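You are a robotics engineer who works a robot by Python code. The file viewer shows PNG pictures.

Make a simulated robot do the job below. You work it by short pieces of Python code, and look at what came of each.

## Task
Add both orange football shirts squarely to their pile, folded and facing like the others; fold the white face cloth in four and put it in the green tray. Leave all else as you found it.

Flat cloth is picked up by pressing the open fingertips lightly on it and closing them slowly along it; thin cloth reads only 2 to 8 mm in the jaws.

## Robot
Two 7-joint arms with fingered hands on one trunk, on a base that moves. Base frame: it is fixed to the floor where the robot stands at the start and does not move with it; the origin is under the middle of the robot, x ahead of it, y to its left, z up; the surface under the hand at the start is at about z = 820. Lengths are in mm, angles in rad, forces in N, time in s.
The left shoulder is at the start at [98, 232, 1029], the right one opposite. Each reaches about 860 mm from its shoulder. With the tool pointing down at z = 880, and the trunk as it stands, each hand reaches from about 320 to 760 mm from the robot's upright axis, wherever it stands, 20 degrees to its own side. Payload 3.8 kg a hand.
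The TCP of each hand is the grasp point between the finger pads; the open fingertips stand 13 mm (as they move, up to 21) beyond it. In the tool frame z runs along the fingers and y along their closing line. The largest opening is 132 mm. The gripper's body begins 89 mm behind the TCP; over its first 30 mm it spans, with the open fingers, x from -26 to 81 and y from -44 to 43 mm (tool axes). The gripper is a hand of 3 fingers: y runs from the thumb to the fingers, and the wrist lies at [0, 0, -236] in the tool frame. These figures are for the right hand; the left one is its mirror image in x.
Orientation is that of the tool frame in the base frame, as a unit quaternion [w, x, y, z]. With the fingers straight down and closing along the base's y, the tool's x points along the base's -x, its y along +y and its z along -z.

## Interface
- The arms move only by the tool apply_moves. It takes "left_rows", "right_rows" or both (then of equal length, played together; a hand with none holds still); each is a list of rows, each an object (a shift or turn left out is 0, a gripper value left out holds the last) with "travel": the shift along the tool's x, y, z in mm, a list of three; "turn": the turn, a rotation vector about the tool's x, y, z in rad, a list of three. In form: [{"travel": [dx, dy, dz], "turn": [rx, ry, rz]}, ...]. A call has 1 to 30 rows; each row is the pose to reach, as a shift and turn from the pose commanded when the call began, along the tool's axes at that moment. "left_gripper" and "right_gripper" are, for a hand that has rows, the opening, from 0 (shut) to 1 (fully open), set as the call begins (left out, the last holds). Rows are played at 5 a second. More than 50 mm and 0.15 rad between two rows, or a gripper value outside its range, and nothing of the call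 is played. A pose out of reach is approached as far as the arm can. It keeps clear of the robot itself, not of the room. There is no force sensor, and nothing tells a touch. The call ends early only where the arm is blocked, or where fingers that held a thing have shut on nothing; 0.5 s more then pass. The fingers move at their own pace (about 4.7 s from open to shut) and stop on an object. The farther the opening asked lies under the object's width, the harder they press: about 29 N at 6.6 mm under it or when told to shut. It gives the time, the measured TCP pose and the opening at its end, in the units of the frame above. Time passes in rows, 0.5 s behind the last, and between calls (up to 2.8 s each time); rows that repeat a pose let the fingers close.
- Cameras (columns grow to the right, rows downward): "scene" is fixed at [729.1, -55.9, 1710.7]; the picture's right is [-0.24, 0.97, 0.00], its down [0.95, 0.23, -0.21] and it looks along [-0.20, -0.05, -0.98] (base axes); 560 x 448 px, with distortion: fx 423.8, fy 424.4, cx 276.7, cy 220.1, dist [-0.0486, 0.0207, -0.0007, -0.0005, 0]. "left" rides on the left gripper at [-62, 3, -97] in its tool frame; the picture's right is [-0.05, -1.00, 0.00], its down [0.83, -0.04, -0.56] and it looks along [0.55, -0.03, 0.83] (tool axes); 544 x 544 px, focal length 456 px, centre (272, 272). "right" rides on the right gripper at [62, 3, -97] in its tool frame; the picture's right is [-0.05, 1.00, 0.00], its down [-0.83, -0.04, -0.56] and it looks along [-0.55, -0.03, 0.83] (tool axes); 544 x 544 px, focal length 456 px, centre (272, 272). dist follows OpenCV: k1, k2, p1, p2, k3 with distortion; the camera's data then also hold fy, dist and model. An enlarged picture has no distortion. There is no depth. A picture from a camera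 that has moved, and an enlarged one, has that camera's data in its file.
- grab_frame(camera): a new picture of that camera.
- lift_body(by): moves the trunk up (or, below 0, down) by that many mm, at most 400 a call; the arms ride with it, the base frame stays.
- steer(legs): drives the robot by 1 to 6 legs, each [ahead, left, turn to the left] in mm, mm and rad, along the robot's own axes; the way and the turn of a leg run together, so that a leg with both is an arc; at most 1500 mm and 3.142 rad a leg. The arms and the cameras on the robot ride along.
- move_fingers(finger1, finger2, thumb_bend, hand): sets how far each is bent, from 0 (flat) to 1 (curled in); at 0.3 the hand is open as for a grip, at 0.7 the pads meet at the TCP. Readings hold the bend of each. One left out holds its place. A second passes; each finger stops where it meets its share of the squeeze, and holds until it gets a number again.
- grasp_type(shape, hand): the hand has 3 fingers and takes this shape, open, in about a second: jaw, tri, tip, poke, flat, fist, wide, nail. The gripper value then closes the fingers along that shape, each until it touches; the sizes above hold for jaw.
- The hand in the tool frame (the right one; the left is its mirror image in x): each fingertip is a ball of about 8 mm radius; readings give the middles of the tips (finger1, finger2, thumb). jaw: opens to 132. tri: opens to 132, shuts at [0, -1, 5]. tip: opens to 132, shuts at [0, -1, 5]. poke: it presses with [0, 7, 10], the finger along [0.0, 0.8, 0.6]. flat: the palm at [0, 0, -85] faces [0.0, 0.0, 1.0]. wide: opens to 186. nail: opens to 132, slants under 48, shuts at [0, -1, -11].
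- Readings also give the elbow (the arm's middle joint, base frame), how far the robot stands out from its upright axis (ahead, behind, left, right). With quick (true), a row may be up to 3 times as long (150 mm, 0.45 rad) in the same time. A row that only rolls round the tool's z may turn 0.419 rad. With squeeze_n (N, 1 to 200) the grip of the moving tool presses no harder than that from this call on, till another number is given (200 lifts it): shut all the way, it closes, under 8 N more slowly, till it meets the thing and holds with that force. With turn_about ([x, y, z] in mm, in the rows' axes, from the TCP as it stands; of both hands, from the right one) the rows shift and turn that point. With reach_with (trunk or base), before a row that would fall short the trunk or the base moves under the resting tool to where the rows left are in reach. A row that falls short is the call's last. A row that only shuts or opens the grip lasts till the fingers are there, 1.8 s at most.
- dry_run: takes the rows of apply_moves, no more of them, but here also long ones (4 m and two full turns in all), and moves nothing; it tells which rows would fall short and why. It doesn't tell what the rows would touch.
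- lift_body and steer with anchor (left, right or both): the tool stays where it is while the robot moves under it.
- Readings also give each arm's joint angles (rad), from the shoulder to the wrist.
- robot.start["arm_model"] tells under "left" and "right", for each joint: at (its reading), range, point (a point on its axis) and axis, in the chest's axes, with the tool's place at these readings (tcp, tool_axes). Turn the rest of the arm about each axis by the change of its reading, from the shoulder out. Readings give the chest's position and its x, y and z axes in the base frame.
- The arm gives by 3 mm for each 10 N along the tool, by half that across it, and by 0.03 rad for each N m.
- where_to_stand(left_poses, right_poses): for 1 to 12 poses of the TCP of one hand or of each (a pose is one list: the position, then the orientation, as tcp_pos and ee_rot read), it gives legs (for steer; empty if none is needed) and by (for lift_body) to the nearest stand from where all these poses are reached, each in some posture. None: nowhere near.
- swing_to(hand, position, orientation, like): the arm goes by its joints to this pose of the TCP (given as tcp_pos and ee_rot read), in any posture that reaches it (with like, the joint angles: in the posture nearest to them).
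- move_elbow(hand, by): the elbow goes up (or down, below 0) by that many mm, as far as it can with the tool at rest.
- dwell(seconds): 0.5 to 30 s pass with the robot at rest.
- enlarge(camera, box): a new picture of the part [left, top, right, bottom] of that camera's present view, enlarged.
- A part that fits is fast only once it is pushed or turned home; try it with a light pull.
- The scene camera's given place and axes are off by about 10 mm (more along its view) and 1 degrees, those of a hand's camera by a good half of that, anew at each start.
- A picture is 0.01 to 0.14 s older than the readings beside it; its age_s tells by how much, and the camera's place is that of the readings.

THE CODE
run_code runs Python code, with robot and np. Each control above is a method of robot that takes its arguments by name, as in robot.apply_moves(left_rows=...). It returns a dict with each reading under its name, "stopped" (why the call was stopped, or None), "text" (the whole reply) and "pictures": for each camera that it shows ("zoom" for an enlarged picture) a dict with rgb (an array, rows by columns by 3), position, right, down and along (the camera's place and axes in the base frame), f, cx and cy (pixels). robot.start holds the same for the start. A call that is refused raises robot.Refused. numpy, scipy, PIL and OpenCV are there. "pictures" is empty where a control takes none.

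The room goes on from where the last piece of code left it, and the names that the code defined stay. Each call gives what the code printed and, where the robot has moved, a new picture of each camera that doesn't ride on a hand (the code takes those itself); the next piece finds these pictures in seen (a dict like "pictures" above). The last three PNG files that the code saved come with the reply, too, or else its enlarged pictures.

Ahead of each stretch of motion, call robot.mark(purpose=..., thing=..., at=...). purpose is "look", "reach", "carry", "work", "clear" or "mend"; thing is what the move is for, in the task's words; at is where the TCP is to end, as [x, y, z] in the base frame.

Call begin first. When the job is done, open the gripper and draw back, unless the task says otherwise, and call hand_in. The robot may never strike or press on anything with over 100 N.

Request:
begin()

```text
The code runs in /workdir/runs/start0.
time: 0.0
left_tcp_pos: [411.1, 149.7, 995.2]
left_ee_rot: [0.001, -0.003, 1.0, 0.001]
left_width: 131.8
left_shape: jaw
left_bend: [0.3, 0.3, 0.3]
left_fingertips: [[-11.6, 73.8, 5.0], [13.0, 74.1, 4.9], [0.3, -74.7, 4.2]]
left_joint angles: [2.543, 1.299, -1.37, 2.018, -1.009, 1.712, -0.246]
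left_elbow: [313.1, 426.1, 1173.9]
right_tcp_pos: [496.9, -346.9, 948.7]
right_ee_rot: [-0.003, 0.0, 1.0, -0.001]
right_width: 131.8
right_shape: jaw
right_bend: [0.3, 0.3, 0.3]
right_fingertips: [[12.3, 74.5, 5.1], [-11.5, 74.4, 5.0], [0.0, -74.6, 4.2]]
right_joint angles: [2.443, 1.625, -1.597, 1.747, 1.925, -1.71, -0.927]
right_elbow: [245.9, -499.9, 1135.1]
trunk travel left (down, up): [-315.0, 166.0]
robot x, y, heading: [0.6, -3.9, -0.001]
stands out: [550.0, 290.0, 490.0, 570.0]
chest position: [52.7, 0.1, 1015.8]
chest axes: [[0.8519, 0.0, -0.5237], [0.0, 1.0, 0.0], [0.5237, 0.0, 0.8519]]
at 0 s; pictures: scene
```

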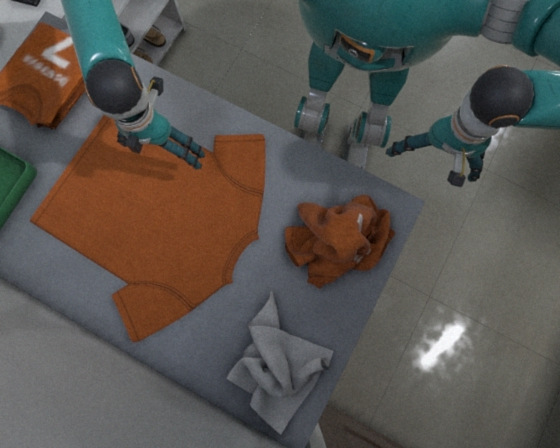

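```python
import numpy as np, cv2, json
from PIL import Image
print(robot.start.keys())
for k,v in robot.start.items():
    if k not in ('pictures','text'): print(k, v)
p=robot.start['pictures']['scene']
print({k:(v if k!='rgb' else v.shape) for k,v in p.items()})
r=robot.grab_frame(camera='left'); Image.fromarray(r['pictures']['left']['rgb']).save('l.png')
print({k:(v if k!='rgb' else v.shape) for k,v in r['pictures']['left'].items()})
r=robot.grab_frame(camera='right'); Image.fromarray(r['pictures']['right']['rgb']).save('r.png')
r=robot.enlarge(camera='scene',box=[0,0,560,448]); z=r['pictures']['zoom']; print({k:(v if k!='rgb' else v.shape) for k,v in z.items()})
Image.fromarray(z['rgb']).save('s.png')
```

```text
dict_keys(['stopped', 'text', 'time', 'left_tcp_pos', 'left_ee_rot', 'left_width', 'left_shape', 'left_bend', 'left_fingertips', 'left_joint angles', 'left_elbow', 'right_tcp_pos', 'right_ee_rot', 'right_width', 'right_shape', 'right_bend', 'right_fingertips', 'right_joint angles', 'right_elbow', 'trunk travel left (down, up)', 'robot x, y, heading', 'stands out', 'chest position', 'chest axes', 'pictures', 'arm_model'])
stopped None
time 0.0
left_tcp_pos [411.1, 149.7, 995.2]
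left_ee_rot [0.001, -0.003, 1.0, 0.001]
left_width 131.8
left_shape jaw
left_bend [0.3, 0.3, 0.3]
left_fingertips [[-11.6, 73.8, 5.0], [13.0, 74.1, 4.9], [0.3, -74.7, 4.2]]
left_joint angles [2.543, 1.299, -1.37, 2.018, -1.009, 1.712, -0.246]
left_elbow [313.1, 426.1, 1173.9]
right_tcp_pos [496.9, -346.9, 948.7]
right_ee_rot [-0.003, 0.0, 1.0, -0.001]
right_width 131.8
right_shape jaw
right_bend [0.3, 0.3, 0.3]
right_fingertips [[12.3, 74.5, 5.1], [-11.5, 74.4, 5.0], [0.0, -74.6, 4.2]]
right_joint angles [2.443, 1.625, -1.597, 1.747, 1.925, -1.71, -0.927]
right_elbow [245.9, -499.9, 1135.1]
trunk travel left (down, up) [-315.0, 166.0]
robot x, y, heading [0.6, -3.9, -0.001]
stands out [550.0, 290.0, 490.0, 570.0]
chest position [52.7, 0.1, 1015.8]
chest axes [[0.8519, 0.0, -0.5237], [0.0, 1.0, 0.0], [0.5237, 0.0, 0.8519]]
arm_model {'left': {'at': [2.54294, 1.29783, -1.37008, 2.01725, -1.00967, 1.71234, -0.24627], 'range': [[-1.15192, 2.96706], [-0.40143, 2.56563], [-2.56563, 2.56563], [0.03491, 2.51327], [-2.86234, 2.86234], [-2.00713, 2.00713], [-3.00197, 3.00197]], 'point': [[20.0, 173.9, 0.0], [31.5, 231.9, 35.6], [61.0, 296.7, 101.0], [138.8, 426.1, 271.4], [164.0, 343.2, 320.8], [191.9, 149.2, 371.3], [220.8, 149.3, 324.5]], 'axis': [[0.0, -0.9553, -0.2955], [-0.8261, -0.1665, 0.5383], [-0.3055, -0.6704, -0.6762], [0.9039, 0.019, -0.4273], [-0.1381, 0.9585, -0.2493], [0.8238, 0.2509, 0.5084], [-0.5249, -0.0014, 0.8512]], 'slides': [False, False, False, False, False, False, False], 'tcp': [316.0, 149.6, 170.1], 'tool_axes': [[-0.8511, -0.0073, -0.5249], [-0.0069, 1.0, -0.0026], [0.5249, 0.0014, -0.8512]]}, 'right': {'at': [2.44364, 1.62455, -1.59663, 1.7476, 1.9258, -1.71112, -0.92764], 'range': [[-1.15192, 2.96706], [-0.40143, 2.56563], [-2.56563, 2.56563], [0.03491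, 2.51327], [-2.86234, 2.86234], [-2.00713, 2.00713], [-3.00197, 3.00197]], 'point': [[20.0, -173.9, 0.0], [33.1, -232.3, 34.4], [48.3, -316.5, 79.4], [102.7, -499.9, 202.7], [168.2, -466.5, 270.0], [290.7, -346.3, 377.3], [319.3, -346.4, 330.3]], 'axis': [[0.0, -0.9553, 0.2955], [0.7661, -0.1899, -0.614], [0.1567, -0.8713, 0.465], [-0.7497, 0.2016, 0.6303], [0.6053, 0.5937, 0.5302], [0.5112, -0.8006, 0.3126], [0.5194, -0.002, -0.8545]], 'slides': [False, False, False, False, False, False, False], 'tcp': [413.5, -346.8, 175.3], 'tool_axes': [[-0.8545, 0.0006, -0.5194], [0.0016, 1.0, -0.0014], [0.5194, -0.002, -0.8545]]}}
{'position': array([ 729.1,  -55.9, 1710.7]), 'right': array([-0.2388,  0.9711,  0.    ]), 'down': array([ 0.9501,  0.2336, -0.2068]), 'along': array([-0.2008, -0.0494, -0.9784]), 'f': 423.8, 'cx': 276.7, 'cy': 220.1, 'fy': 424.4, 'dist': array([-0.0486,  0.0207, -0.0007, -0.0005,  0.    ]), 'model': 'radial', 'age_s': 0.104, 'rgb': (448, 560, 3)}
{'position': array([ 472.9,  153.8, 1092.7]), 'right': array([ 5.800e-02, -9.984e-01, -7.000e-04]), 'down': array([-0.8314, -0.0487,  0.5535]), 'along': array([-0.5526, -0.0315, -0.8328]), 'f': 456.3, 'cx': 272.0, 'cy': 272.0, 'age_s': 0.04, 'rgb': (544, 544, 3)}
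{'position': array([ 729.1,  -55.9, 1710.7]), 'right': array([-0.2388,  0.9711,  0.    ]), 'down': array([ 0.9501,  0.2336, -0.2068]), 'along': array([-0.2008, -0.0494, -0.9784]), 'f': 411.1, 'cx': 276.2, 'cy': 218.2, 'age_s': 0.104, 'rgb': (445, 560, 3)}
at 0 s; pictures: l.png, r.png, s.png
```

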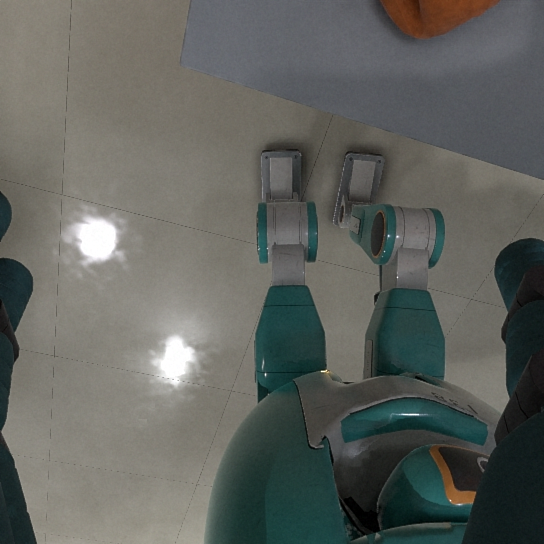

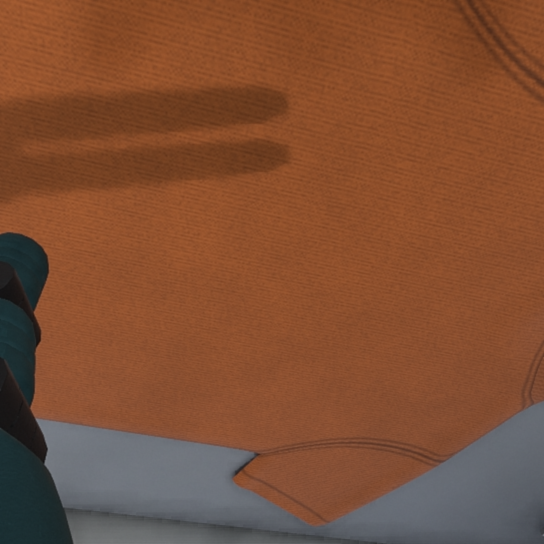

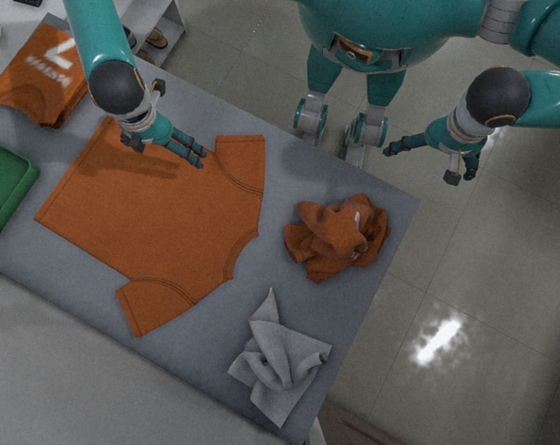

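```python
from scipy.spatial.transform import Rotation as Rot
def proj(p,P):
    P=np.asarray(P,float); d=P-p['position']
    x=d@p['right']; y=d@p['down']; z=d@p['along']
    x=x/z; y=y/z
    if 'dist' in p:
        k1,k2,p1,p2,k3=p['dist']; r2=x*x+y*y; s=1+k1*r2+k2*r2**2+k3*r2**3
        x,y=x*s+2*p1*x*y+p2*(r2+2*x*x), y*s+p1*(r2+2*y*y)+2*p2*x*y
    return np.stack([p['cx']+p['f']*x, p['cy']+p.get('fy',p['f'])*y],-1)
def ray(p,u,v):
    x=(u-p['cx'])/p['f']; y=(v-p['cy'])/p.get('fy',p['f'])
    if 'dist' in p:
        q=cv2.undistortPoints(np.array([[[x,y]]],float),np.eye(3),np.array(p['dist']))[0,0]; x,y=q
    d=p['along']+x*p['right']+y*p['down']; return d/np.linalg.norm(d)
def unproj(p,u,v,z=820):
    d=ray(p,u,v); return p['position']+d*(z-p['position'][2])/d[2]
def tri(obs):
    A=np.zeros((3,3));b=np.zeros(3)
    for p,u,v in obs:
        d=ray(p,u,v);M=np.eye(3)-np.outer(d,d);A+=M;b+=M@p['position']
    X=np.linalg.solve(A,b)
    return X,[np.round(proj(p,X)-[u,v],1) for p,u,v in obs]
def ortho(p,x0,x1,y0,y1,s=1.0,z=820,grid=100,name=None):
    # up = +x, left = +y
    xs=np.arange(x1,x0,-1/s); ys=np.arange(y1,y0,-1/s)
    X,Y=np.meshgrid(xs,ys,indexing='ij')
    P=np.stack([X,Y,np.full_like(X,z)],-1)
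    uv=proj(p,P).astype(np.float32)
    im=cv2.remap(p['rgb'],uv[...,0],uv[...,1],cv2.INTER_CUBIC)
    im[((P-p['position'])@p['along'])<=0]=0
    im=np.ascontiguousarray(im)
    if grid:
        ov=im.copy()
        for x in range(int(np.ceil(x0/grid)*grid),int(x1)+1,grid):
            r=int(round((x1-x)*s)); cv2.line(ov,(0,r),(im.shape[1],r),(255,255,0),1); cv2.putText(im,str(x),(2,r-2),0,0.4,(255,255,0),1)
        for y in range(int(np.ceil(y0/grid)*grid),int(y1)+1,grid):
            c=int(round((y1-y)*s)); cv2.line(ov,(c,0),(c,im.shape[0]),(255,255,0),1); cv2.putText(im,str(y),(c+2,12),0,0.4,(255,255,0),1)
        im=cv2.addWeighted(im,0.75,ov,0.25,0)
    if name: Image.fromarray(im).save(name)
    return im
S0=robot.start['pictures']['scene']
ortho(S0,150,1100,-950,300,s=0.9,name='o.png')
z=robot.enlarge(camera='scene',box=[0,0,140,140])['pictures']['zoom']; Zp=z
Image.fromarray(z['rgb']).save('z1.png'); print(z['rgb'].shape)
z=robot.enlarge(camera='scene',box=[270,175,410,300])['pictures']['zoom']
Image.fromarray(z['rgb']).save('z2.png')
```

```text
(445, 560, 3)
at 0 s; pictures: o.png, z1.png, z2.png
```

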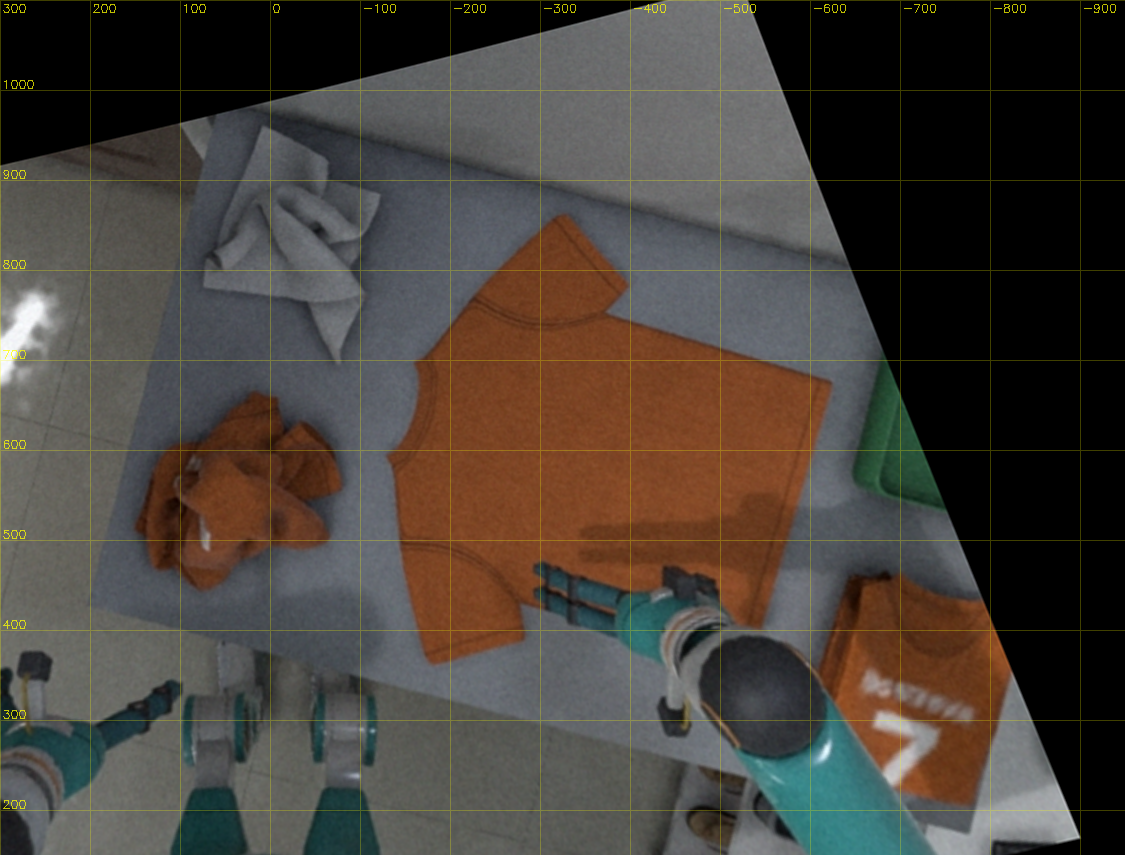

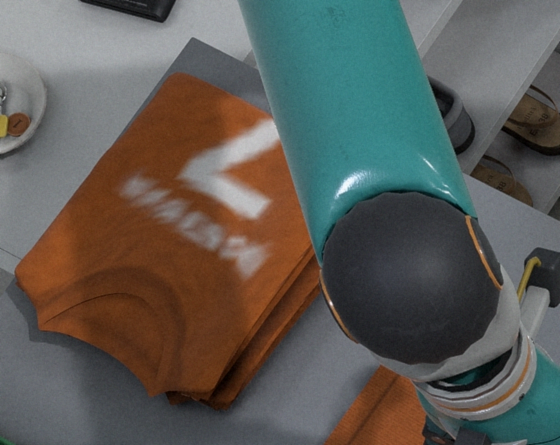

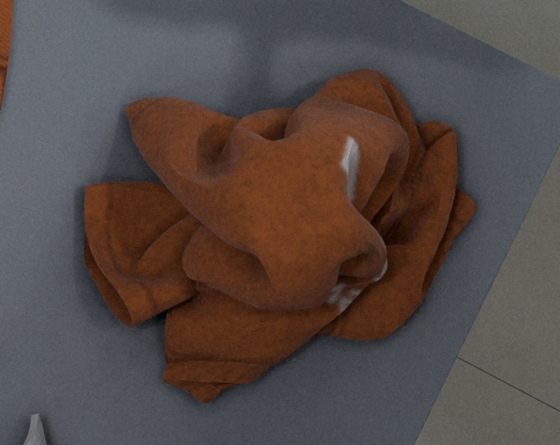

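```python
def zoom(box,name,cam='scene'):
    z=robot.enlarge(camera=cam,box=[int(round(b)) for b in box])['pictures']['zoom']
    if name: Image.fromarray(z['rgb']).save(name)
    return z
Z1=zoom([0,55,95,131],'z1.png')
Z2=zoom([0,120,140,260],'z2.png')
Z3=zoom([205,285,365,445],'z3.png')
```

```text
at 0 s; pictures: z1.png, z2.png, z3.png
```

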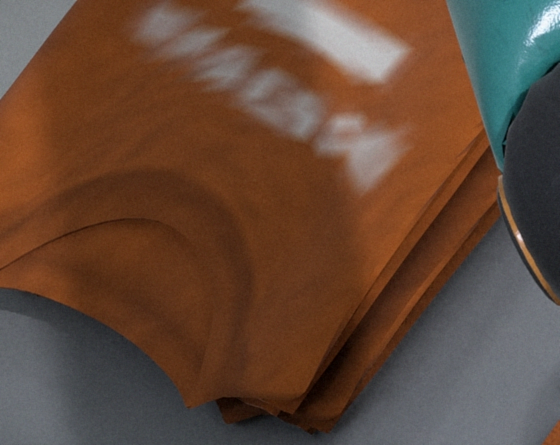

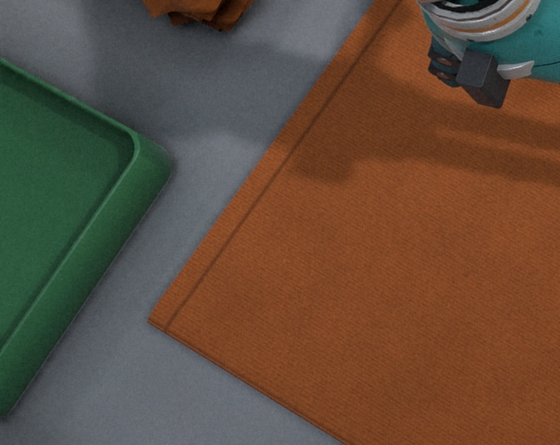

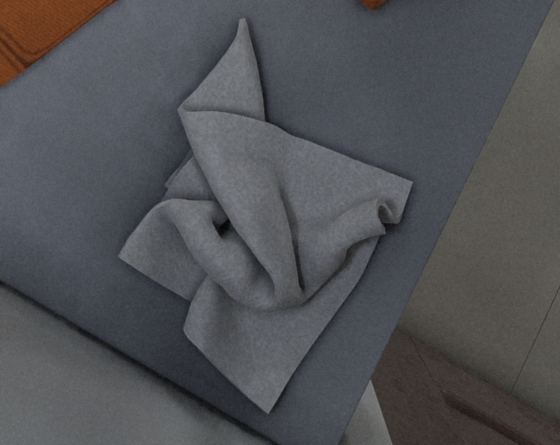

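```python
# table edges
A=unproj(S0,424,201); B=unproj(S0,165,70); C=unproj(S0,286,447); D=unproj(S0,0,279)
print(A,B,C,D, np.degrees(np.arctan2(A[0]-B[0],A[1]-B[1])), np.degrees(np.arctan2(C[0]-D[0],C[1]-D[1])))
TH=-np.radians(13.8)
def Rz(a): return Rot.from_rotvec([0,0,a]).as_matrix()
RT=Rz(TH)
def T2B(p): return RT@np.asarray(p,float)
def B2T(p): return RT.T@np.asarray(p,float)
def orthoT(p,u0,u1,v0,v1,s=1.0,z=820,grid=50,name=None,pts=None):
    q=dict(p); 
    for k in ('position','right','down','along'): q[k]=RT.T@p[k]
    im=ortho(q,u0,u1,v0,v1,s,z,grid)
    if pts is not None:
        for a in pts: cv2.circle(im,(int((v1-a[1])*s),int((u1-a[0])*s)),3,(0,255,255),-1)
    if name: Image.fromarray(im).save(name)
    return im
Zs=zoom([20,100,290,350],None)
orthoT(Zs,350,970,-500,80,s=1.5,name='o.png')
orthoT(Zp,330,680,-760,-440,s=2,z=860,name='o2.png')
```

```text
[428.30979185 201.15689756 820.        ] [ 260.47498281 -440.43769996  820.        ] [981.36666845  24.93264116 820.        ] [ 810.74590414 -640.56783911  820.        ] 14.659521503675771 14.379747858229726
at 0 s; pictures: o.png, o2.png
```

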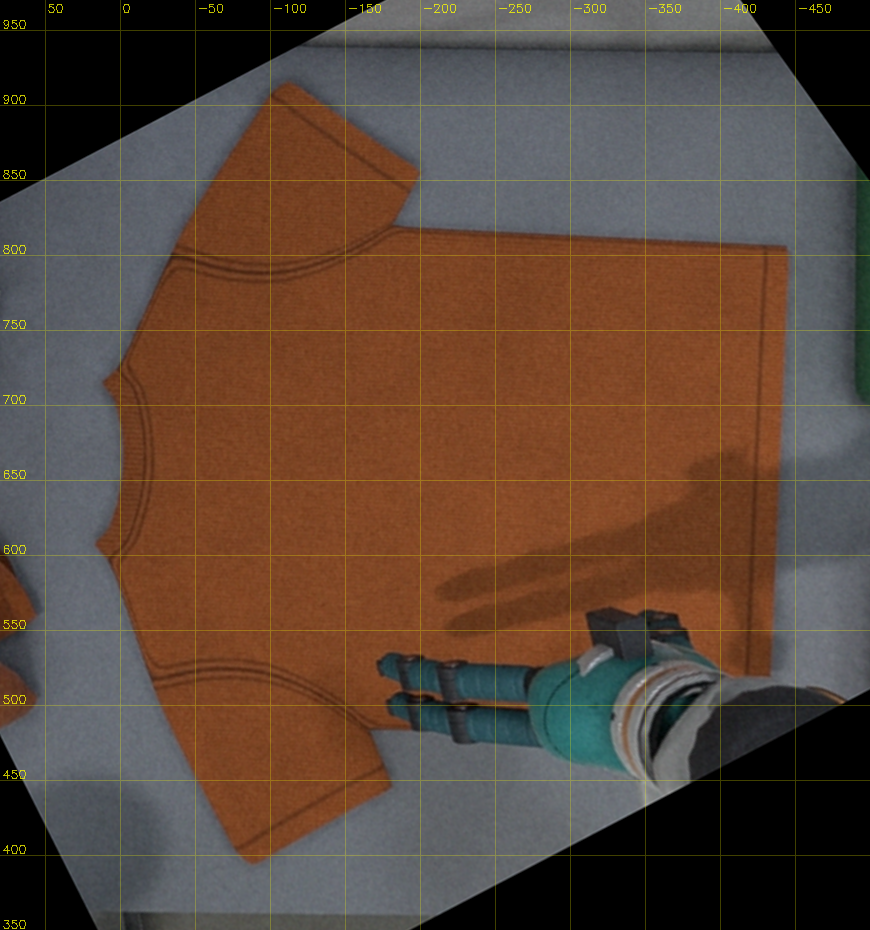

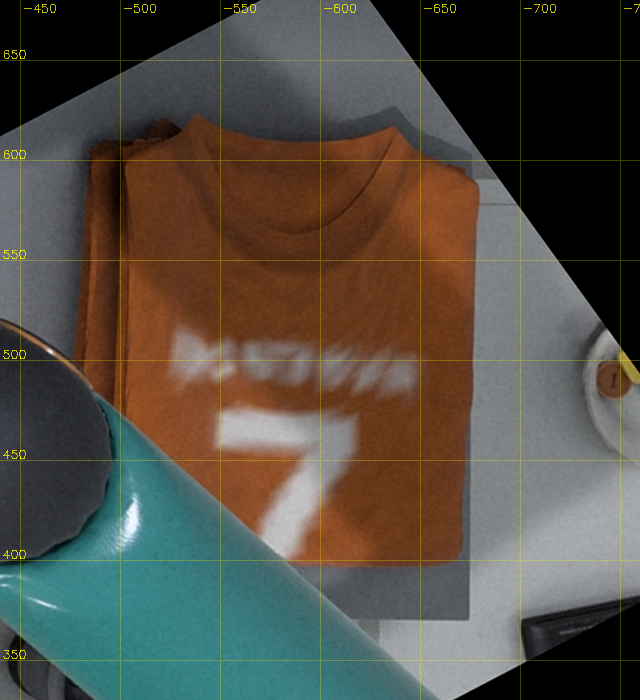

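```python
AM=robot.start['arm_model']
def fk(hand,q,full=False):
    m=AM[hand]; R=np.eye(3); t=np.zeros(3); pts=[];axs=[]
    for i in range(7):
        a=np.array(m['axis'][i]); a=a/np.linalg.norm(a); p=np.array(m['point'][i])
        pts.append(R@p+t); axs.append(R@a)
        Ri=Rot.from_rotvec(a*(q[i]-m['at'][i])).as_matrix()
        t=R@(p-Ri@p)+t; R=R@Ri
    P=R@np.array(m['tcp'])+t; Rt=R@np.array(m['tool_axes']).T
    return (P,Rt,np.array(pts),np.array(axs)) if full else (P,Rt)
def q2R(q): return Rot.from_quat([q[1],q[2],q[3],q[0]]).as_matrix()
def R2q(R): q=Rot.from_matrix(R).as_quat(); return [float(q[3]),float(q[0]),float(q[1]),float(q[2])]
st=robot.start
Cp=np.array(st['chest position']); Ca=np.array(st['chest axes']).T
for h in ('left','right'):
    P,Rt,pts,axs=fk(h,st[h+'_joint angles'],True); print(Cp+Ca@P,(Ca@Rt).round(2),(Cp+pts@Ca.T).round(0))
def ori(yaw,tilt=0,tdir=0):
    """table frame. yaw: direction (deg, from +u, ccw) of tool y (thumb->fingers); tilt: fingertips lean by tilt deg toward direction tdir"""
    a=np.radians(yaw); y=np.array([np.cos(a),np.sin(a),0]); z=np.array([0,0,-1.]); x=np.cross(y,z)
    R=np.stack([x,y,z],1)
    d=np.array([np.cos(np.radians(tdir)),np.sin(np.radians(tdir)),0])
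    ax=np.cross(z,d)
    return Rot.from_rotvec(ax*np.radians(tilt)).as_matrix()@R
def poseB(p,R): return [float(x) for x in T2B(p)]+R2q(RT@R)
for yl,yr in ((0,0),(180,180)):
    L=[poseB([880,-150,825],ori(yl,10,0)),poseB([620,-160,835],ori(yl)),poseB([430,-130,825],ori(yl))]
    Rr=[poseB([795,-425,825],ori(yr,10,0)),poseB([650,-430,835],ori(yr)),poseB([490,-415,825],ori(yr))]
    r=robot.where_to_stand(left_poses=L,right_poses=Rr); print(r['text'])
```

```text
[410.76571494 149.88646355 995.24602874] [[-1.   -0.01  0.  ]
 [-0.01  1.    0.  ]
 [-0.    0.   -1.  ]] [[  70.  174. 1005.]
 [  98.  232. 1030.]
 [ 157.  297. 1070.]
 [ 313.  426. 1174.]
 [ 360.  344. 1203.]
 [ 410.  150. 1232.]
 [ 411.  150. 1177.]]
[ 497.0548131  -347.0823511   948.30578713] [[-1.  0. -0.]
 [ 0.  1. -0.]
 [ 0. -0. -1.]] [[  70. -174. 1005.]
 [  99. -232. 1028.]
 [ 135. -316. 1058.]
 [ 246. -500. 1135.]
 [ 337. -467. 1158.]
 [ 498. -347. 1185.]
 [ 498. -347. 1130.]]
legs: [[150.0, -150.0, 0.0], [0.0, 0.0, -0.524]]
by: 100.0
legs: [[150.0, -150.0, 0.0], [0.0, 0.0, -0.524]]
by: 100.0
at 0 s; pictures: scene
```

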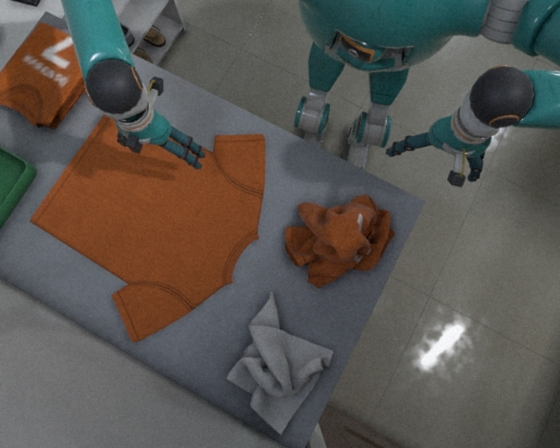

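```python
L0=robot.grab_frame(camera='left')['pictures']['left']; R0=robot.grab_frame(camera='right')['pictures']['right']
print('toe',unproj(L0,281,150,20),unproj(S0,357,166,20))
print('knee',tri([(L0,288,232),(S0,371,128)]))
print('corner',tri([(L0,180,66),(S0,424,201)]))
print('armpit',tri([(R0,256,454),(Zs,)+tuple(proj(Zs,T2B([819,-181,820])))]))
print('sleeve',tri([(R0,320,526),(Zs,)+tuple(proj(Zs,T2B([915,-111,820])))]))
print(B2T(unproj(R0,256,454)),B2T(unproj(R0,320,526)),B2T(unproj(R0,233,479)),B2T(unproj(L0,180,66)),B2T(A))
from scipy.optimize import least_squares
def chest(base,lift=0,Cp0=Cp,Ca0=Ca):
    # base=(u,v,heading in table frame) -> chest pos/axes in table frame
    Rb=Rz(base[2]); return np.array([base[0],base[1],0])+Rb@(Cp0+[0,0,lift]), Rb@Ca0
def ik(hand,p,R,ch,q0=None,w=0.02):
    cp,ca=ch; pc=ca.T@(np.asarray(p,float)-cp); Rc=ca.T@R
    rg=np.array(AM[hand]['range']); q0=np.array(AM[hand]['at'] if q0 is None else q0)
    q0=np.clip(q0,rg[:,0]+0.051,rg[:,1]-0.051)
    def f(q):
        P,Rt=fk(hand,q); return np.r_[(P-pc)/100,Rot.from_matrix(Rt@Rc.T).as_rotvec()*3,w*(q-q0)]
    s=least_squares(f,q0,bounds=(rg[:,0]+0.05,rg[:,1]-0.05),max_nfev=60)
    e=f(s.x); return s.x,np.linalg.norm(e[:3])*100,np.degrees(np.linalg.norm(e[3:6])/3)
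np.set_printoptions(precision=2,suppress=True,linewidth=160)
for base,lift in (((130,-280,0),0),((130,-280,0),100),((160,-280,0),100)):
  print(base,lift); ch=chest(base,lift)
  for h,ps in (('left',[([880,-150,825],15),([620,-160,835],0),([430,-130,825],0)]),('right',[([795,-425,825],10),([650,-430,835],0),([490,-415,825],0)])):
    for yaw in (0,180):
      q=None
      for p,t in ps:
        q,e1,e2=ik(h,p,ori(yaw,t,0),ch,q); print(h,yaw,p,q,round(e1,1),round(e2,1))
```

```text
toe [112.8918703  112.05196483  20.        ] [ 76.34001967 131.01017844  20.        ]
knee (array([ 89.24714468, 106.17752554, 399.80885369]), [array([-1.1,  4.1]), array([-1.,  2.])])
corner (array([422.86958472, 205.21377877, 804.62527543]), [array([-0.7, -0.5]), array([-0.2, -0.1])])
armpit (array([ 752.42189182, -372.04248822,  823.25239901]), [array([ 2.3, -1.1]), array([-1.7, -0.2])])
sleeve (array([ 861.13544109, -323.65461432,  825.38182599]), [array([-0.8,  0.3]), array([0.7, 0. ])])
[ 825.70832877 -182.6995397   820.        ] [ 922.69041627 -105.40747748  820.        ] [ 863.44087785 -196.07170064  820.        ] [364.81435586 297.72661937 820.        ] [367.96367099 297.51657443 820.        ]
(130, -280, 0) 0
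left 0 [880, -150, 825] [ 2.2   0.66 -1.59  0.75 -1.44  1.29 -2.57] 0.1 0.0
left 0 [620, -160, 835] [ 2.32  1.11 -1.62  1.9  -1.31  1.38 -1.9 ] 0.0 0.0
left 0 [430, -130, 825] [ 2.92  1.12 -2.25  2.46 -1.15  0.94 -1.65] 24.9 3.7
left 180 [880, -150, 825] [ 2.23  0.66 -1.67  0.75 -1.37  1.26  0.57] 0.0 0.0
left 180 [620, -160, 835] [ 2.39  1.11 -1.71  1.9  -1.27  1.33  1.22] 0.0 0.0
left 180 [430, -130, 825] [ 2.92  1.12 -2.25  2.46 -1.15  0.94  1.49] 24.9 3.7
right 0 [795, -425, 825] [ 2.28  0.92 -1.71  1.28  1.77 -1.28  0.82] 0.0 0.0
right 0 [650, -430, 835] [ 2.36  1.15 -1.72  1.81  1.87 -1.35  1.09] 0.0 0.0
right 0 [490, -415, 825] [ 2.43  1.26 -1.7   2.4   1.8  -1.27  1.58] 0.0 0.0
right 180 [795, -425, 825] [ 2.22  0.92 -1.59  1.28  1.69 -1.34 -2.31] 0.0 0.0
right 180 [650, -430, 835] [ 2.27  1.15 -1.59  1.81  1.82 -1.42 -2.03] 0.0 0.0
right 180 [490, -415, 825] [ 2.31  1.26 -1.57  2.4   1.78 -1.34 -1.54] 0.0 0.0
(130, -280, 0) 100
left 0 [880, -150, 825] [ 2.06  0.6  -1.63  0.72 -1.47  1.13 -2.55] 0.1 0.0
left 0 [620, -160, 835] [ 2.16  1.05 -1.7   1.9  -1.49  1.22 -1.85] 0.0 0.0
left 0 [430, -130, 825] [ 2.77  0.78 -2.52  2.46 -1.63  0.53 -1.26] 20.0 3.0
left 180 [880, -150, 825] [ 2.08  0.6  -1.69  0.72 -1.41  1.11  0.58] 0.1 0.0
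left 180 [620, -160, 835] [ 2.21  1.04 -1.78  1.9  -1.46  1.17  1.28] 0.0 0.0
left 180 [430, -130, 825] [ 2.77  0.78 -2.52  2.46 -1.63  0.53  1.88] 20.0 2.9
right 0 [795, -425, 825] [ 2.1   0.86 -1.7   1.27  1.65 -1.14  0.87] 0.0 0.0
right 0 [650, -430, 835] [ 2.16  1.09 -1.73  1.8   1.69 -1.21  1.14] 0.0 0.0
right 0 [490, -415, 825] [ 2.13  1.16 -1.73  2.39  1.45 -1.2   1.69] 0.0 0.0
right 180 [795, -425, 825] [ 2.08  0.87 -1.65  1.27  1.61 -1.17 -2.27] 0.0 0.0
right 180 [650, -430, 835] [ 2.12  1.09 -1.67  1.81  1.67 -1.24 -1.99] 0.0 0.0
right 180 [490, -415, 825] [ 2.09  1.16 -1.68  2.39  1.44 -1.24 -1.45] 0.0 0.0
(160, -280, 0) 100
left 0 [880, -150, 825] [ 2.07  0.73 -1.65  1.   -1.53  1.11 -2.38] 0.1 0.0
left 0 [620, -160, 835] [ 2.16  1.08 -1.7   2.02 -1.53  1.22 -1.76] 0.0 0.0
left 0 [430, -130, 825] [ 2.79  0.68 -2.52  2.46 -1.58  0.47 -1.23] 36.3 5.4
left 180 [880, -150, 825] [ 2.09  0.73 -1.68  1.   -1.51  1.1   0.76] 0.0 0.0
left 180 [620, -160, 835] [ 2.19  1.07 -1.74  2.02 -1.52  1.19  1.38] 0.0 0.0
left 180 [430, -130, 825] [ 2.79  0.68 -2.52  2.46 -1.58  0.47  1.91] 36.3 5.4
right 0 [795, -425, 825] [ 2.09  0.94 -1.67  1.44  1.58 -1.15  0.98] 0.0 0.0
right 0 [650, -430, 835] [ 2.13  1.13 -1.69  1.93  1.64 -1.23  1.24] 0.0 0.0
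right 0 [490, -415, 825] [ 2.68  0.91 -2.37  2.46  1.45 -0.7   1.89] 0.7 0.1
right 180 [795, -425, 825] [ 2.09  0.94 -1.66  1.44  1.57 -1.16 -2.16] 0.0 0.0
right 180 [650, -430, 835] [ 2.12  1.13 -1.68  1.93  1.63 -1.23 -1.9 ] 0.0 0.0
right 180 [490, -415, 825] [ 2.68  0.91 -2.37  2.46  1.45 -0.69 -1.25] 0.7 0.1
at 0 s; pictures: none, as the robot has not moved
```

```python
from scipy.spatial.transform import Slerp
from scipy.interpolate import CubicSpline, PchipInterpolator
LAST=dict(robot.start); CMD={}
def meas(h,r=None):
    r=r or LAST; return B2T(r[h+'_tcp_pos']), RT.T@q2R(r[h+'_ee_rot'])
def upd(r):
    for k,v in r.items():
        if k not in('pictures',): LAST[k]=v
    return r
def sync(hs=('left','right')):
    for h in hs: CMD[h]=meas(h)
def baseT():
    x,y,a=LAST['robot x, y, heading']; p=B2T([x,y,0]); return np.array([p[0],p[1],a-TH])
def chestT(): return B2T(LAST['chest position']), RT.T@np.array(LAST['chest axes']).T
def status():
    print('t',LAST['time'],'stopped',LAST['stopped'],'base',baseT(),'chest',chestT()[0])
    for h in('left','right'):
        p,R=meas(h); c=CMD[h]
        print(h,p,'err',p-c[0],'rot err',np.degrees(Rot.from_matrix(R@c[1].T).as_rotvec()),'w',LAST[h+'_width'],'bend',LAST[h+'_bend'],'q',np.array(LAST[h+'_joint angles']))
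def tips(h):
    p,R=meas(h); return p+np.array(LAST[h+'_fingertips'])@R.T
def mark(purpose,thing,at): robot.mark(purpose=purpose,thing=thing,at=[float(round(x,1)) for x in T2B(at)])
def leg_to(u,v,hd):
    b=baseT(); d=Rz(-b[2])@np.array([u-b[0],v-b[1],0]); th=hd-b[2]
    s=np.sinc(th/2/np.pi); a=Rz(-th/2)@d/s
    return [float(a[0]),float(a[1]),float(th)]
def go_base(u,v,hd,**kw):
    r=upd(robot.steer(legs=[leg_to(u,v,np.radians(hd))],**kw)); sync(); return r
def rows_of(h,poses,c=None):
    p0,R0=c or CMD[h]
    return [{'travel':[float(x) for x in R0.T@(np.asarray(p,float)-p0)],'turn':[float(x) for x in Rot.from_matrix(R0.T@R).as_rotvec()]} for p,R in poses]
def play(left=None,right=None,lg=None,rg=None,verbose=True,**kw):
    n=len(left or right); nc=int(np.ceil(n/30)); k=int(np.ceil(n/nc))
    for i in range(0,n,k):
        a=dict(kw)
        for h,ps,g in(('left',left,lg),('right',right,rg)):
            if ps:
                a[h+'_rows']=rows_of(h,ps[i:i+k])
                if g is not None and i==0: a[h+'_gripper']=float(min(1,g/132))
        r=upd(robot.apply_moves(**a))
        for h,ps in(('left',left),('right',right)):
            if ps: p,R=ps[i:i+k][-1]; CMD[h]=(np.array(p,float),R)
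        if r['stopped'] or 'short' in r['text']:
            print('!!',r['text'][:600]); 
            if r['stopped']: sync([h for h,ps in(('left',left),('right',right)) if ps]); break
    if verbose: status()
    return r
def dry(left=None,right=None):
    a={}
    for h,ps in(('left',left),('right',right)):
        if ps:
            idx=np.unique(np.round(np.linspace(0,len(ps)-1,min(30,len(ps)))).astype(int)); a[h+'_rows']=rows_of(h,[ps[i] for i in idx])
    t=robot.dry_run(**a)['text']; print(t[:900]); return t
def curve(wps):
    """smooth curve through (p,R) waypoints; returns f(s), s in 0..len-1"""
    P=np.array([w[0] for w in wps],float); k=np.arange(len(wps))
    fp=PchipInterpolator(k,P,axis=0) if len(wps)>2 else (lambda s:P[0]+(P[1]-P[0])*s)
    sl=Slerp(k,Rot.from_matrix(np.array([w[1] for w in wps])))
    return lambda s:(np.array(fp(s)),sl(min(max(s,0),k[-1])).as_matrix())
def timed(fs,smax,step=40,rstep=0.13,ease=True,nmin=1):
    S=np.linspace(0,smax,400); vals=[[f(s) for s in S] for f in fs]
    c=np.zeros(len(S)-1)
    for v in vals:
        P=np.array([a[0] for a in v]); Rr=Rot.from_matrix(np.array([a[1] for a in v]))
        c=np.maximum(c,np.maximum(np.linalg.norm(np.diff(P,axis=0),axis=1)/step,(Rr[1:]*Rr[:-1].inv()).magnitude()/rstep))
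    c=np.r_[0,np.cumsum(c+1e-9)]; n=max(nmin,int(np.ceil(c[-1])))
    if ease and n>=3:
        n+=2; w=np.ones(n); w[[0,-1]]=0.35; w[[1,-2]]=0.75
    else: w=np.ones(n)
    t=np.cumsum(w)/w.sum()*c[-1]; ss=np.interp(t,c,S)
    return [[f(s) for s in ss] for f in fs]
def plan(left=None,right=None,**kw):
    hs=[(h,w) for h,w in(('left',left),('right',right)) if w]
    out=timed([curve([CMD[h]]+list(w)) for h,w in hs],len(hs[0][1]),**kw)
    return {h:o for (h,w),o in zip(hs,out)}
def cam(h,name=None):
    p=robot.grab_frame(camera=h)['pictures'][h]
    if name: Image.fromarray(p['rgb']).save(name)
    return p
sync()
mark('reach','flat orange football shirt',[577,-617,949])
r=go_base(80,-270,0); print(r['text']); status()
L1=cam('left','l.png'); R1=cam('right','r.png')
```

```text
time: 3.2
left_tcp_pos: [447.3, -230.9, 995.0]
left_ee_rot: [0.001, 0.115, 0.993, 0.001]
left_width: 131.8
left_shape: jaw
left_bend: [0.3, 0.3, 0.3]
left_fingertips: [[-11.6, 73.8, 5.0], [13.0, 74.1, 4.9], [0.3, -74.7, 4.2]]
left_joint angles: [2.543, 1.299, -1.37, 2.018, -1.009, 1.712, -0.246]
left_elbow: [416.9, 60.9, 1174.1]
right_tcp_pos: [413.6, -733.5, 948.7]
right_ee_rot: [-0.003, 0.118, 0.993, -0.001]
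right_width: 131.8
right_shape: jaw
right_bend: [0.3, 0.3, 0.3]
right_fingertips: [[12.3, 74.5, 5.1], [-11.5, 74.4, 5.0], [0.0, -74.6, 4.2]]
right_joint angles: [2.443, 1.625, -1.597, 1.747, 1.925, -1.71, -0.929]
right_elbow: [134.1, -824.1, 1135.0]
trunk travel left (down, up): [-315.0, 166.0]
robot x, y, heading: [11.2, -278.7, -0.231]
stands out: [550.0, 290.0, 490.0, 570.0]
chest position: [63.7, -291.9, 1015.8]
chest axes: [[0.8279, -0.2006, -0.5237], [0.2353, 0.9719, -0.0003], [0.5091, -0.123, 0.8519]]
t 3.2 stopped None base [  77.36 -267.98    0.01] chest [ 131.49 -268.28 1015.8 ]
left [ 489.47 -117.54  995.  ] err [0. 0. 0.] rot err [0. 0. 0.] w 131.8 bend [0.3, 0.3, 0.3] q [ 2.54  1.3  -1.37  2.02 -1.01  1.71 -0.25]
right [ 576.63 -613.67  948.7 ] err [0. 0. 0.] rot err [0. 0. 0.] w 131.8 bend [0.3, 0.3, 0.3] q [ 2.44  1.62 -1.6   1.75  1.93 -1.71 -0.93]
at 3 s; pictures: scene, l.png, r.png
```

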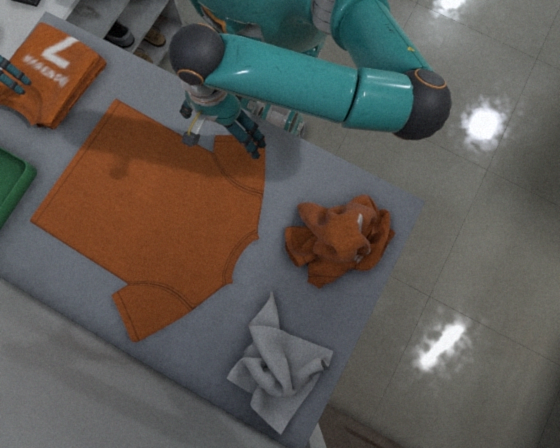

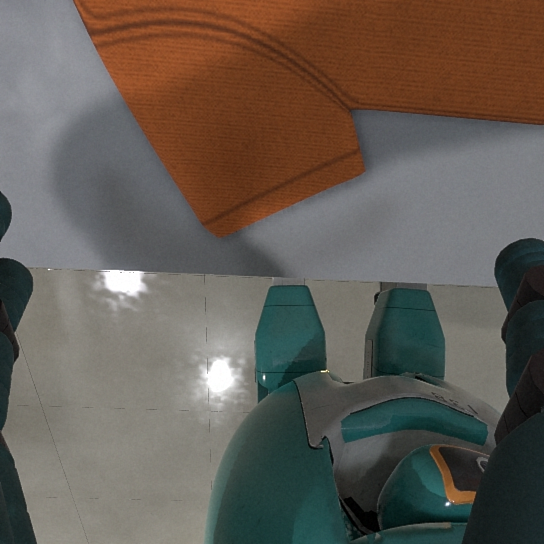

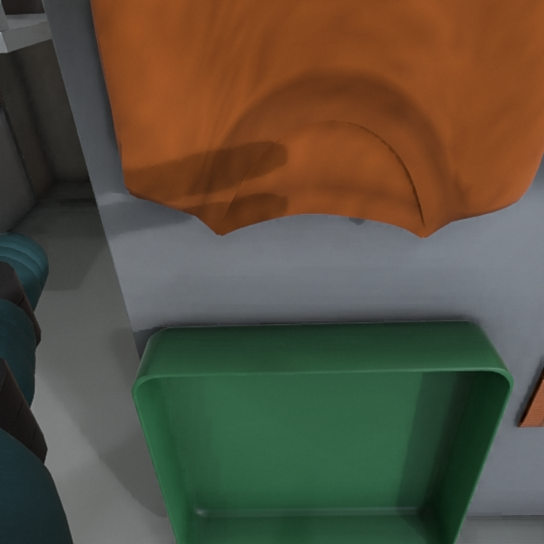

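```python
S1=seen['scene']
Zp=zoom([0,10,130,140],'z1.png')
Zs=zoom([20,90,290,350],None)
orthoT(Zs,350,970,-500,80,s=1.5,name='o.png')
Zn=zoom([90,80,290,200],'z2.png')
```

```text
at 3 s; pictures: z1.png, o.png, z2.png
```

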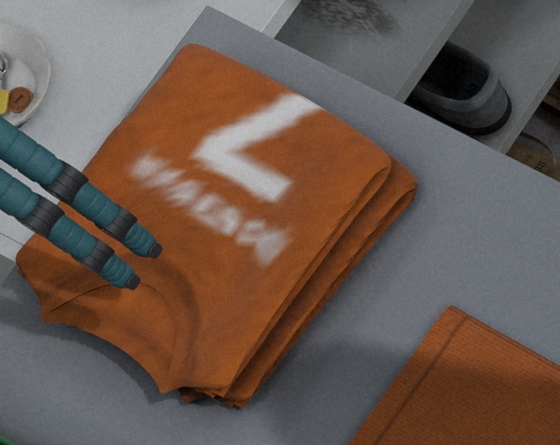

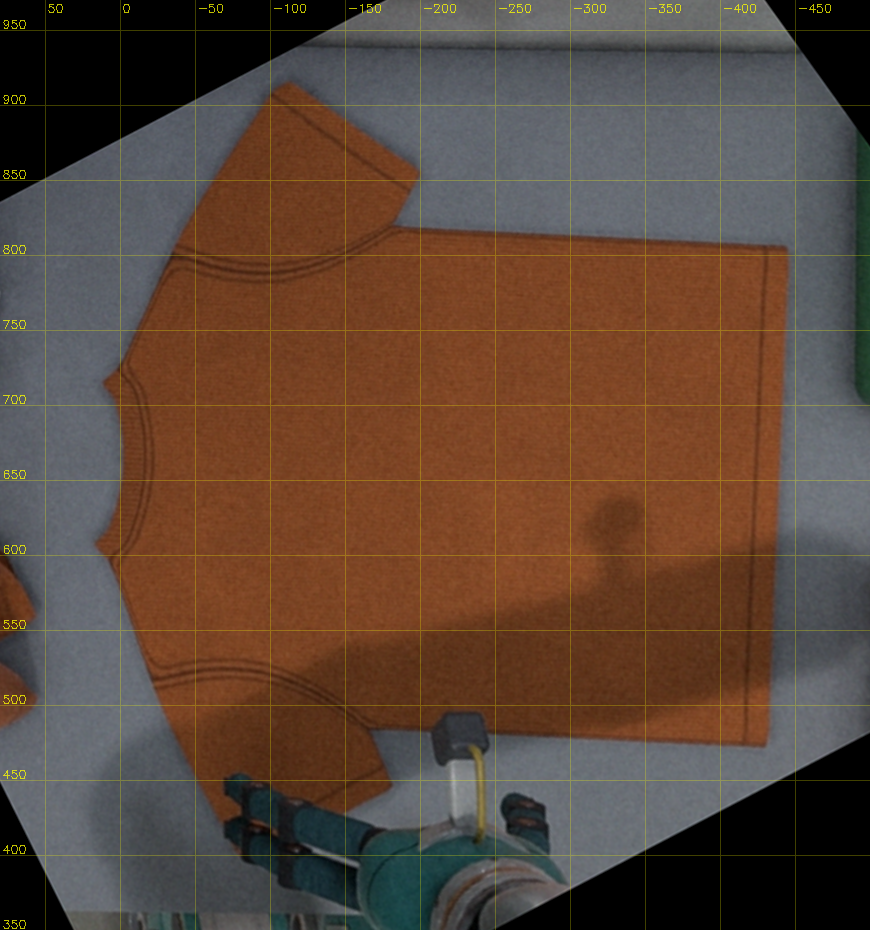

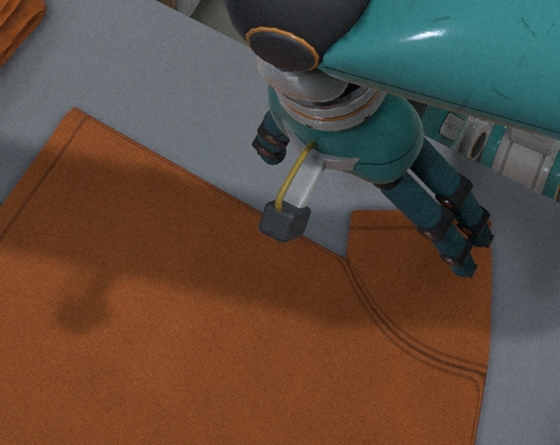

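```python
def triT(obs):
    X,e=tri(obs); return B2T(X),e
def uT(p,u,v,z=820): return B2T(unproj(p,u,v,z))
def pT(p,P): return proj(p,T2B(P))
print('collar tip R',triT([(R1,221,235),(Zp,42,321)]))
print('collar tip L',triT([(R1,425,237),(Zp,164,394)]))
print('shoulder R',triT([(R1,128,192),(Zp,16,262)]))
print('hem far',triT([(R1,520,426),(Zs,)+tuple(pT(Zs,[805,-445,820]))]), uT(R1,520,426,824))
print('armpit near',triT([(L1,352,110),(Zs,)+tuple(pT(Zs,[485,-163,820]))]), uT(L1,352,110,824))
print('cuff low',triT([(L1,365,173),(Zs,)+tuple(pT(Zs,[446,-181,820]))]), uT(L1,365,173,824))
print('cuff tip',uT(L1,219,238,824))
print('edge',uT(L1,40,268),uT(L1,490,287))
for h in('left','right'): print(h,tips(h))
print(pT(Zp,tips('right')[0]),pT(Zp,tips('right')[1]),[pT(Zn,t) for t in tips('left')])
print('tray rim',[uT(R1,*q,z=865) for q in((135,378),(512,372))],'base',[uT(R1,*q) for q in((155,327),(478,321),(192,512),(435,510))])
print('tray rim tri',triT([(R1,507,376),(Z2,135,134)]))
```

```text
collar tip R (array([ 617.32, -640.3 ,  855.82]), [array([ 0.7, -1. ]), array([-1.1,  0.1])])
collar tip L (array([ 623.57, -542.42,  853.02]), [array([ 1.9, -3.1]), array([-2.8,  0.9])])
shoulder R (array([ 591.27, -677.38,  860.03]), [array([ 1.6, -2.2]), array([-2.2,  0. ])])
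hem far (array([ 804.84, -441.68,  825.94]), [array([ 0.4, -0.6]), array([-0.5,  0.1])]) [ 808.04 -440.32  824.  ]
armpit near (array([ 484.39, -164.22,  816.31]), [array([-0.2,  0.6]), array([-0.2,  0.2])]) [ 486.58 -162.85  824.  ]
cuff low (array([ 451.15, -175.91,  832.04]), [array([1.2, 2.4]), array([0.1, 1.2])]) [ 449.57 -176.84  824.  ]
cuff tip [398.01 -86.7  824.  ]
edge [363.36  41.19 820.  ] [ 366.76 -284.5   820.  ]
left [[ 500.32  -43.61  990.18]
 [ 475.71  -43.57  990.24]
 [ 489.94 -192.23  990.63]]
right [[ 563.98 -539.24  943.47]
 [ 587.78 -539.23  943.43]
 [ 576.92 -688.28  944.7 ]]
[135.55 250.28] [112.6  282.59] [array([457.9 , 266.35]), array([475.82, 234.73]), array([267.61, 154.49])]
tray rim [array([ 701.6, -697.8,  865. ]), array([ 706.78, -487.72,  865.  ])] base [array([ 702.56, -696.49,  820.  ]), array([ 707.44, -489.61,  820.  ]), array([ 921.99, -704.9 ,  820.  ]), array([ 928.51, -484.69,  820.  ])]
tray rim tri (array([ 700.7 , -493.15,  871.09]), [array([ 2.4, -3.4]), array([-3.8,  0.8])])
at 3 s; pictures: none, as the robot has not moved
```

```python
class Sh:
    def __init__(s,O,ang):  # ang: direction (deg, from +u) of b; a = b turned by -90
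        s.O=np.array([O[0],O[1],0.]); s.ang=ang; r=np.radians(ang)
        s.b=np.array([np.cos(r),np.sin(r),0]); s.a=np.array([np.sin(r),-np.cos(r),0])
    def P(s,a,b,z): return s.O+a*s.a+b*s.b+[0,0,z]
    def ab(s,p): d=np.array([p[0],p[1],0])-s.O; return np.array([d@s.a,d@s.b])
sh=Sh((661.5,14.5),-2.7)
Rn=ori(177.3)
pl=plan(left=[(sh.P(130,-205,930),ori(150)),(sh.P(130,-212,870),Rn)],right=[(sh.P(500,-130,935),ori(150)),(sh.P(428,-142,870),Rn)])
print(len(pl['left'])); dry(**pl)
mark('reach','flat orange football shirt: near sleeve and hem',sh.P(130,-212,870))
play(**pl,lg=40,rg=30)
print(LAST['left_fingertips'],LAST['right_fingertips'])
L2=cam('left','l.png'); R2=cam('right','r.png')
```

```text
14
every row is in reach
left fingertips at the last pose, as now bent (base frame): [[338.0, -176.0, 865.0], [331.0, -199.0, 865.0], [477.0, -230.0, 866.0]]
right fingertips at the last pose, as now bent (base frame): [[314.0, -504.0, 865.0], [321.0, -481.0, 865.0], [461.0, -535.0, 866.0]]
t 6.3 stopped None base [  77.43 -268.27    0.01] chest [ 131.46 -269.01 1015.9 ]
left [ 443.19 -106.05  870.2 ] err [-0.42 -0.68  0.2 ] rot err [0.07 0.09 0.08] w 40.0 bend [0.58, 0.58, 0.58] q [ 2.5   1.38 -1.65  2.38 -1.21  1.37  1.4 ]
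right [ 499.84 -406.71  870.2 ] err [ 0.35 -0.38  0.2 ] rot err [ 0.34 -0.13 -0.01] w 29.9 bend [0.61, 0.61, 0.61] q [ 2.33  1.26 -1.49  2.17  1.88 -1.46 -1.71]
[[-11.4, 27.3, 5.0], [12.6, 26.8, 4.7], [0.5, -29.1, 3.7]] [[12.4, 23.0, 5.9], [-12.3, 23.2, 4.7], [-0.7, -24.4, 4.1]]
at 6 s; pictures: scene, l.png, r.png
```

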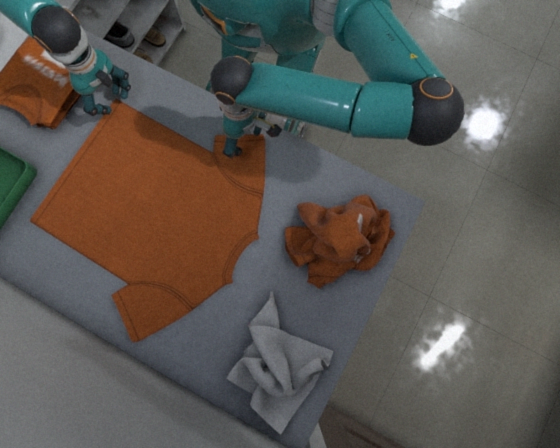

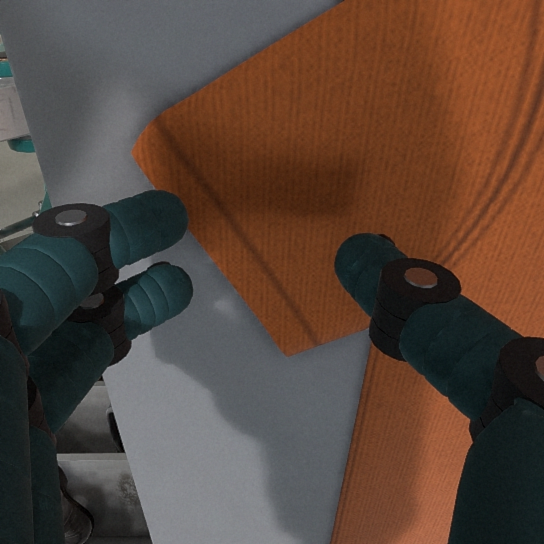

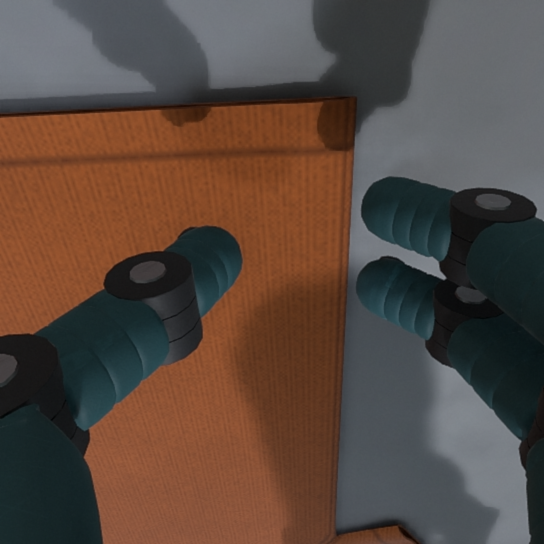

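```python
print([pT(L2,t) for t in tips('left')],[pT(R2,t) for t in tips('right')])
print('cuff low',triT([(L1,365,173),(L2,288,356)]))
print('cuff tip',triT([(L1,219,238),(L2,132,152)]))
print('hem corner',triT([(R2,356,97),(Zn,76,108)]),uT(R2,356,97,824),uT(R2,336,535,824))
a=orthoT(L2,370,520,-220,-50,s=3,z=824,grid=20,pts=tips('left'))
b=orthoT(R2,430,580,-480,-310,s=3,z=824,grid=20,pts=tips('right'))
Image.fromarray(np.hstack([a,b])).save('o.png')
```

```text
[array([165.45, 211.42]), array([173.92, 290.46]), array([383.17, 264.14])] [array([362.23, 207.33]), array([358.63, 291.07]), array([179.05, 264.55])]
cuff low (array([ 450.63, -176.14,  829.36]), [array([0.6, 1.5]), array([ 2. , -1.5])])
cuff tip (array([402.13, -88.28, 833.85]), [array([0.9, 2. ]), array([ 4. , -2.9])])
hem corner (array([ 470.4 , -431.67,  812.87]), [array([-0.8, -0.1]), array([ 0.2, -0.2])]) [ 471.81 -434.38  824.  ] [ 483.59 -175.59  824.  ]
at 6 s; pictures: o.png
```

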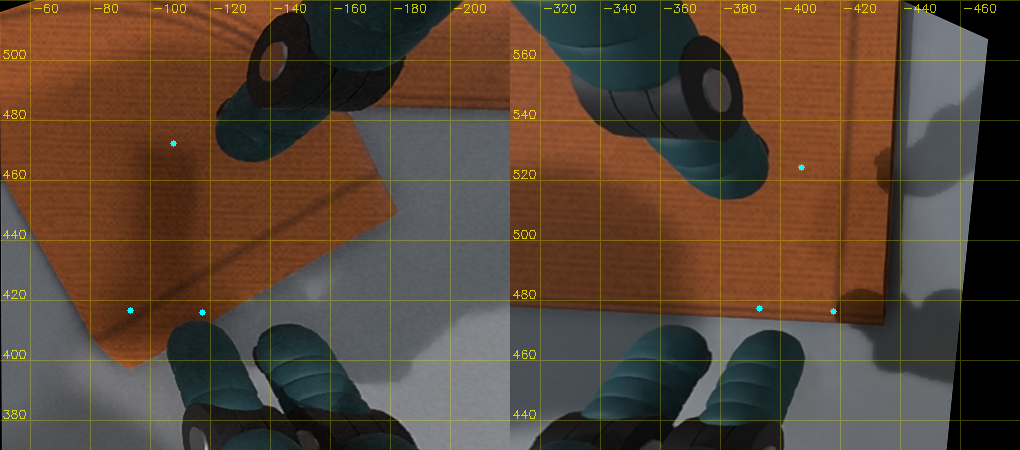

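```python
def circ(p,cs,box,s=3):
    im=cv2.resize(p['rgb'][box[1]:box[3],box[0]:box[2]],None,fx=s,fy=s,interpolation=cv2.INTER_CUBIC)
    im=np.clip((im/255.)**0.6*255,0,255).astype(np.uint8)
    for u,v,r in cs: cv2.circle(im,(int((u+.5-box[0])*s),int((v+.5-box[1])*s)),int(r*s),(255,255,0),1)
    return im
a=circ(L2,[(160,218,28),(166,289,26.5),(363,262,28)],(100,170,440,340))
b=circ(R2,[(390,207,29),(383,284,26.5),(213,255,28)],(120,160,460,330))
Image.fromarray(np.vstack([a,b])).save('o.png')
Zq=zoom([50,60,170,150],'z1.png'); Zr=zoom([195,100,295,180],'z2.png')
print([pT(Zq,t) for t in tips('right')],[pT(Zr,t) for t in tips('left')])
TIP2={h:tips(h) for h in('left','right')}; POSE2={h:meas(h) for h in('left','right')}; FT2={h:np.array(LAST[h+'_fingertips']) for h in('left','right')}
```

```text
[array([291.16, 165.68]), array([332.76, 187.78]), array([254.8, 255.3])] [array([333.04, 183.8 ]), array([278.94, 155.26]), array([230.04, 287.58])]
at 6 s; pictures: o.png, z1.png, z2.png
```

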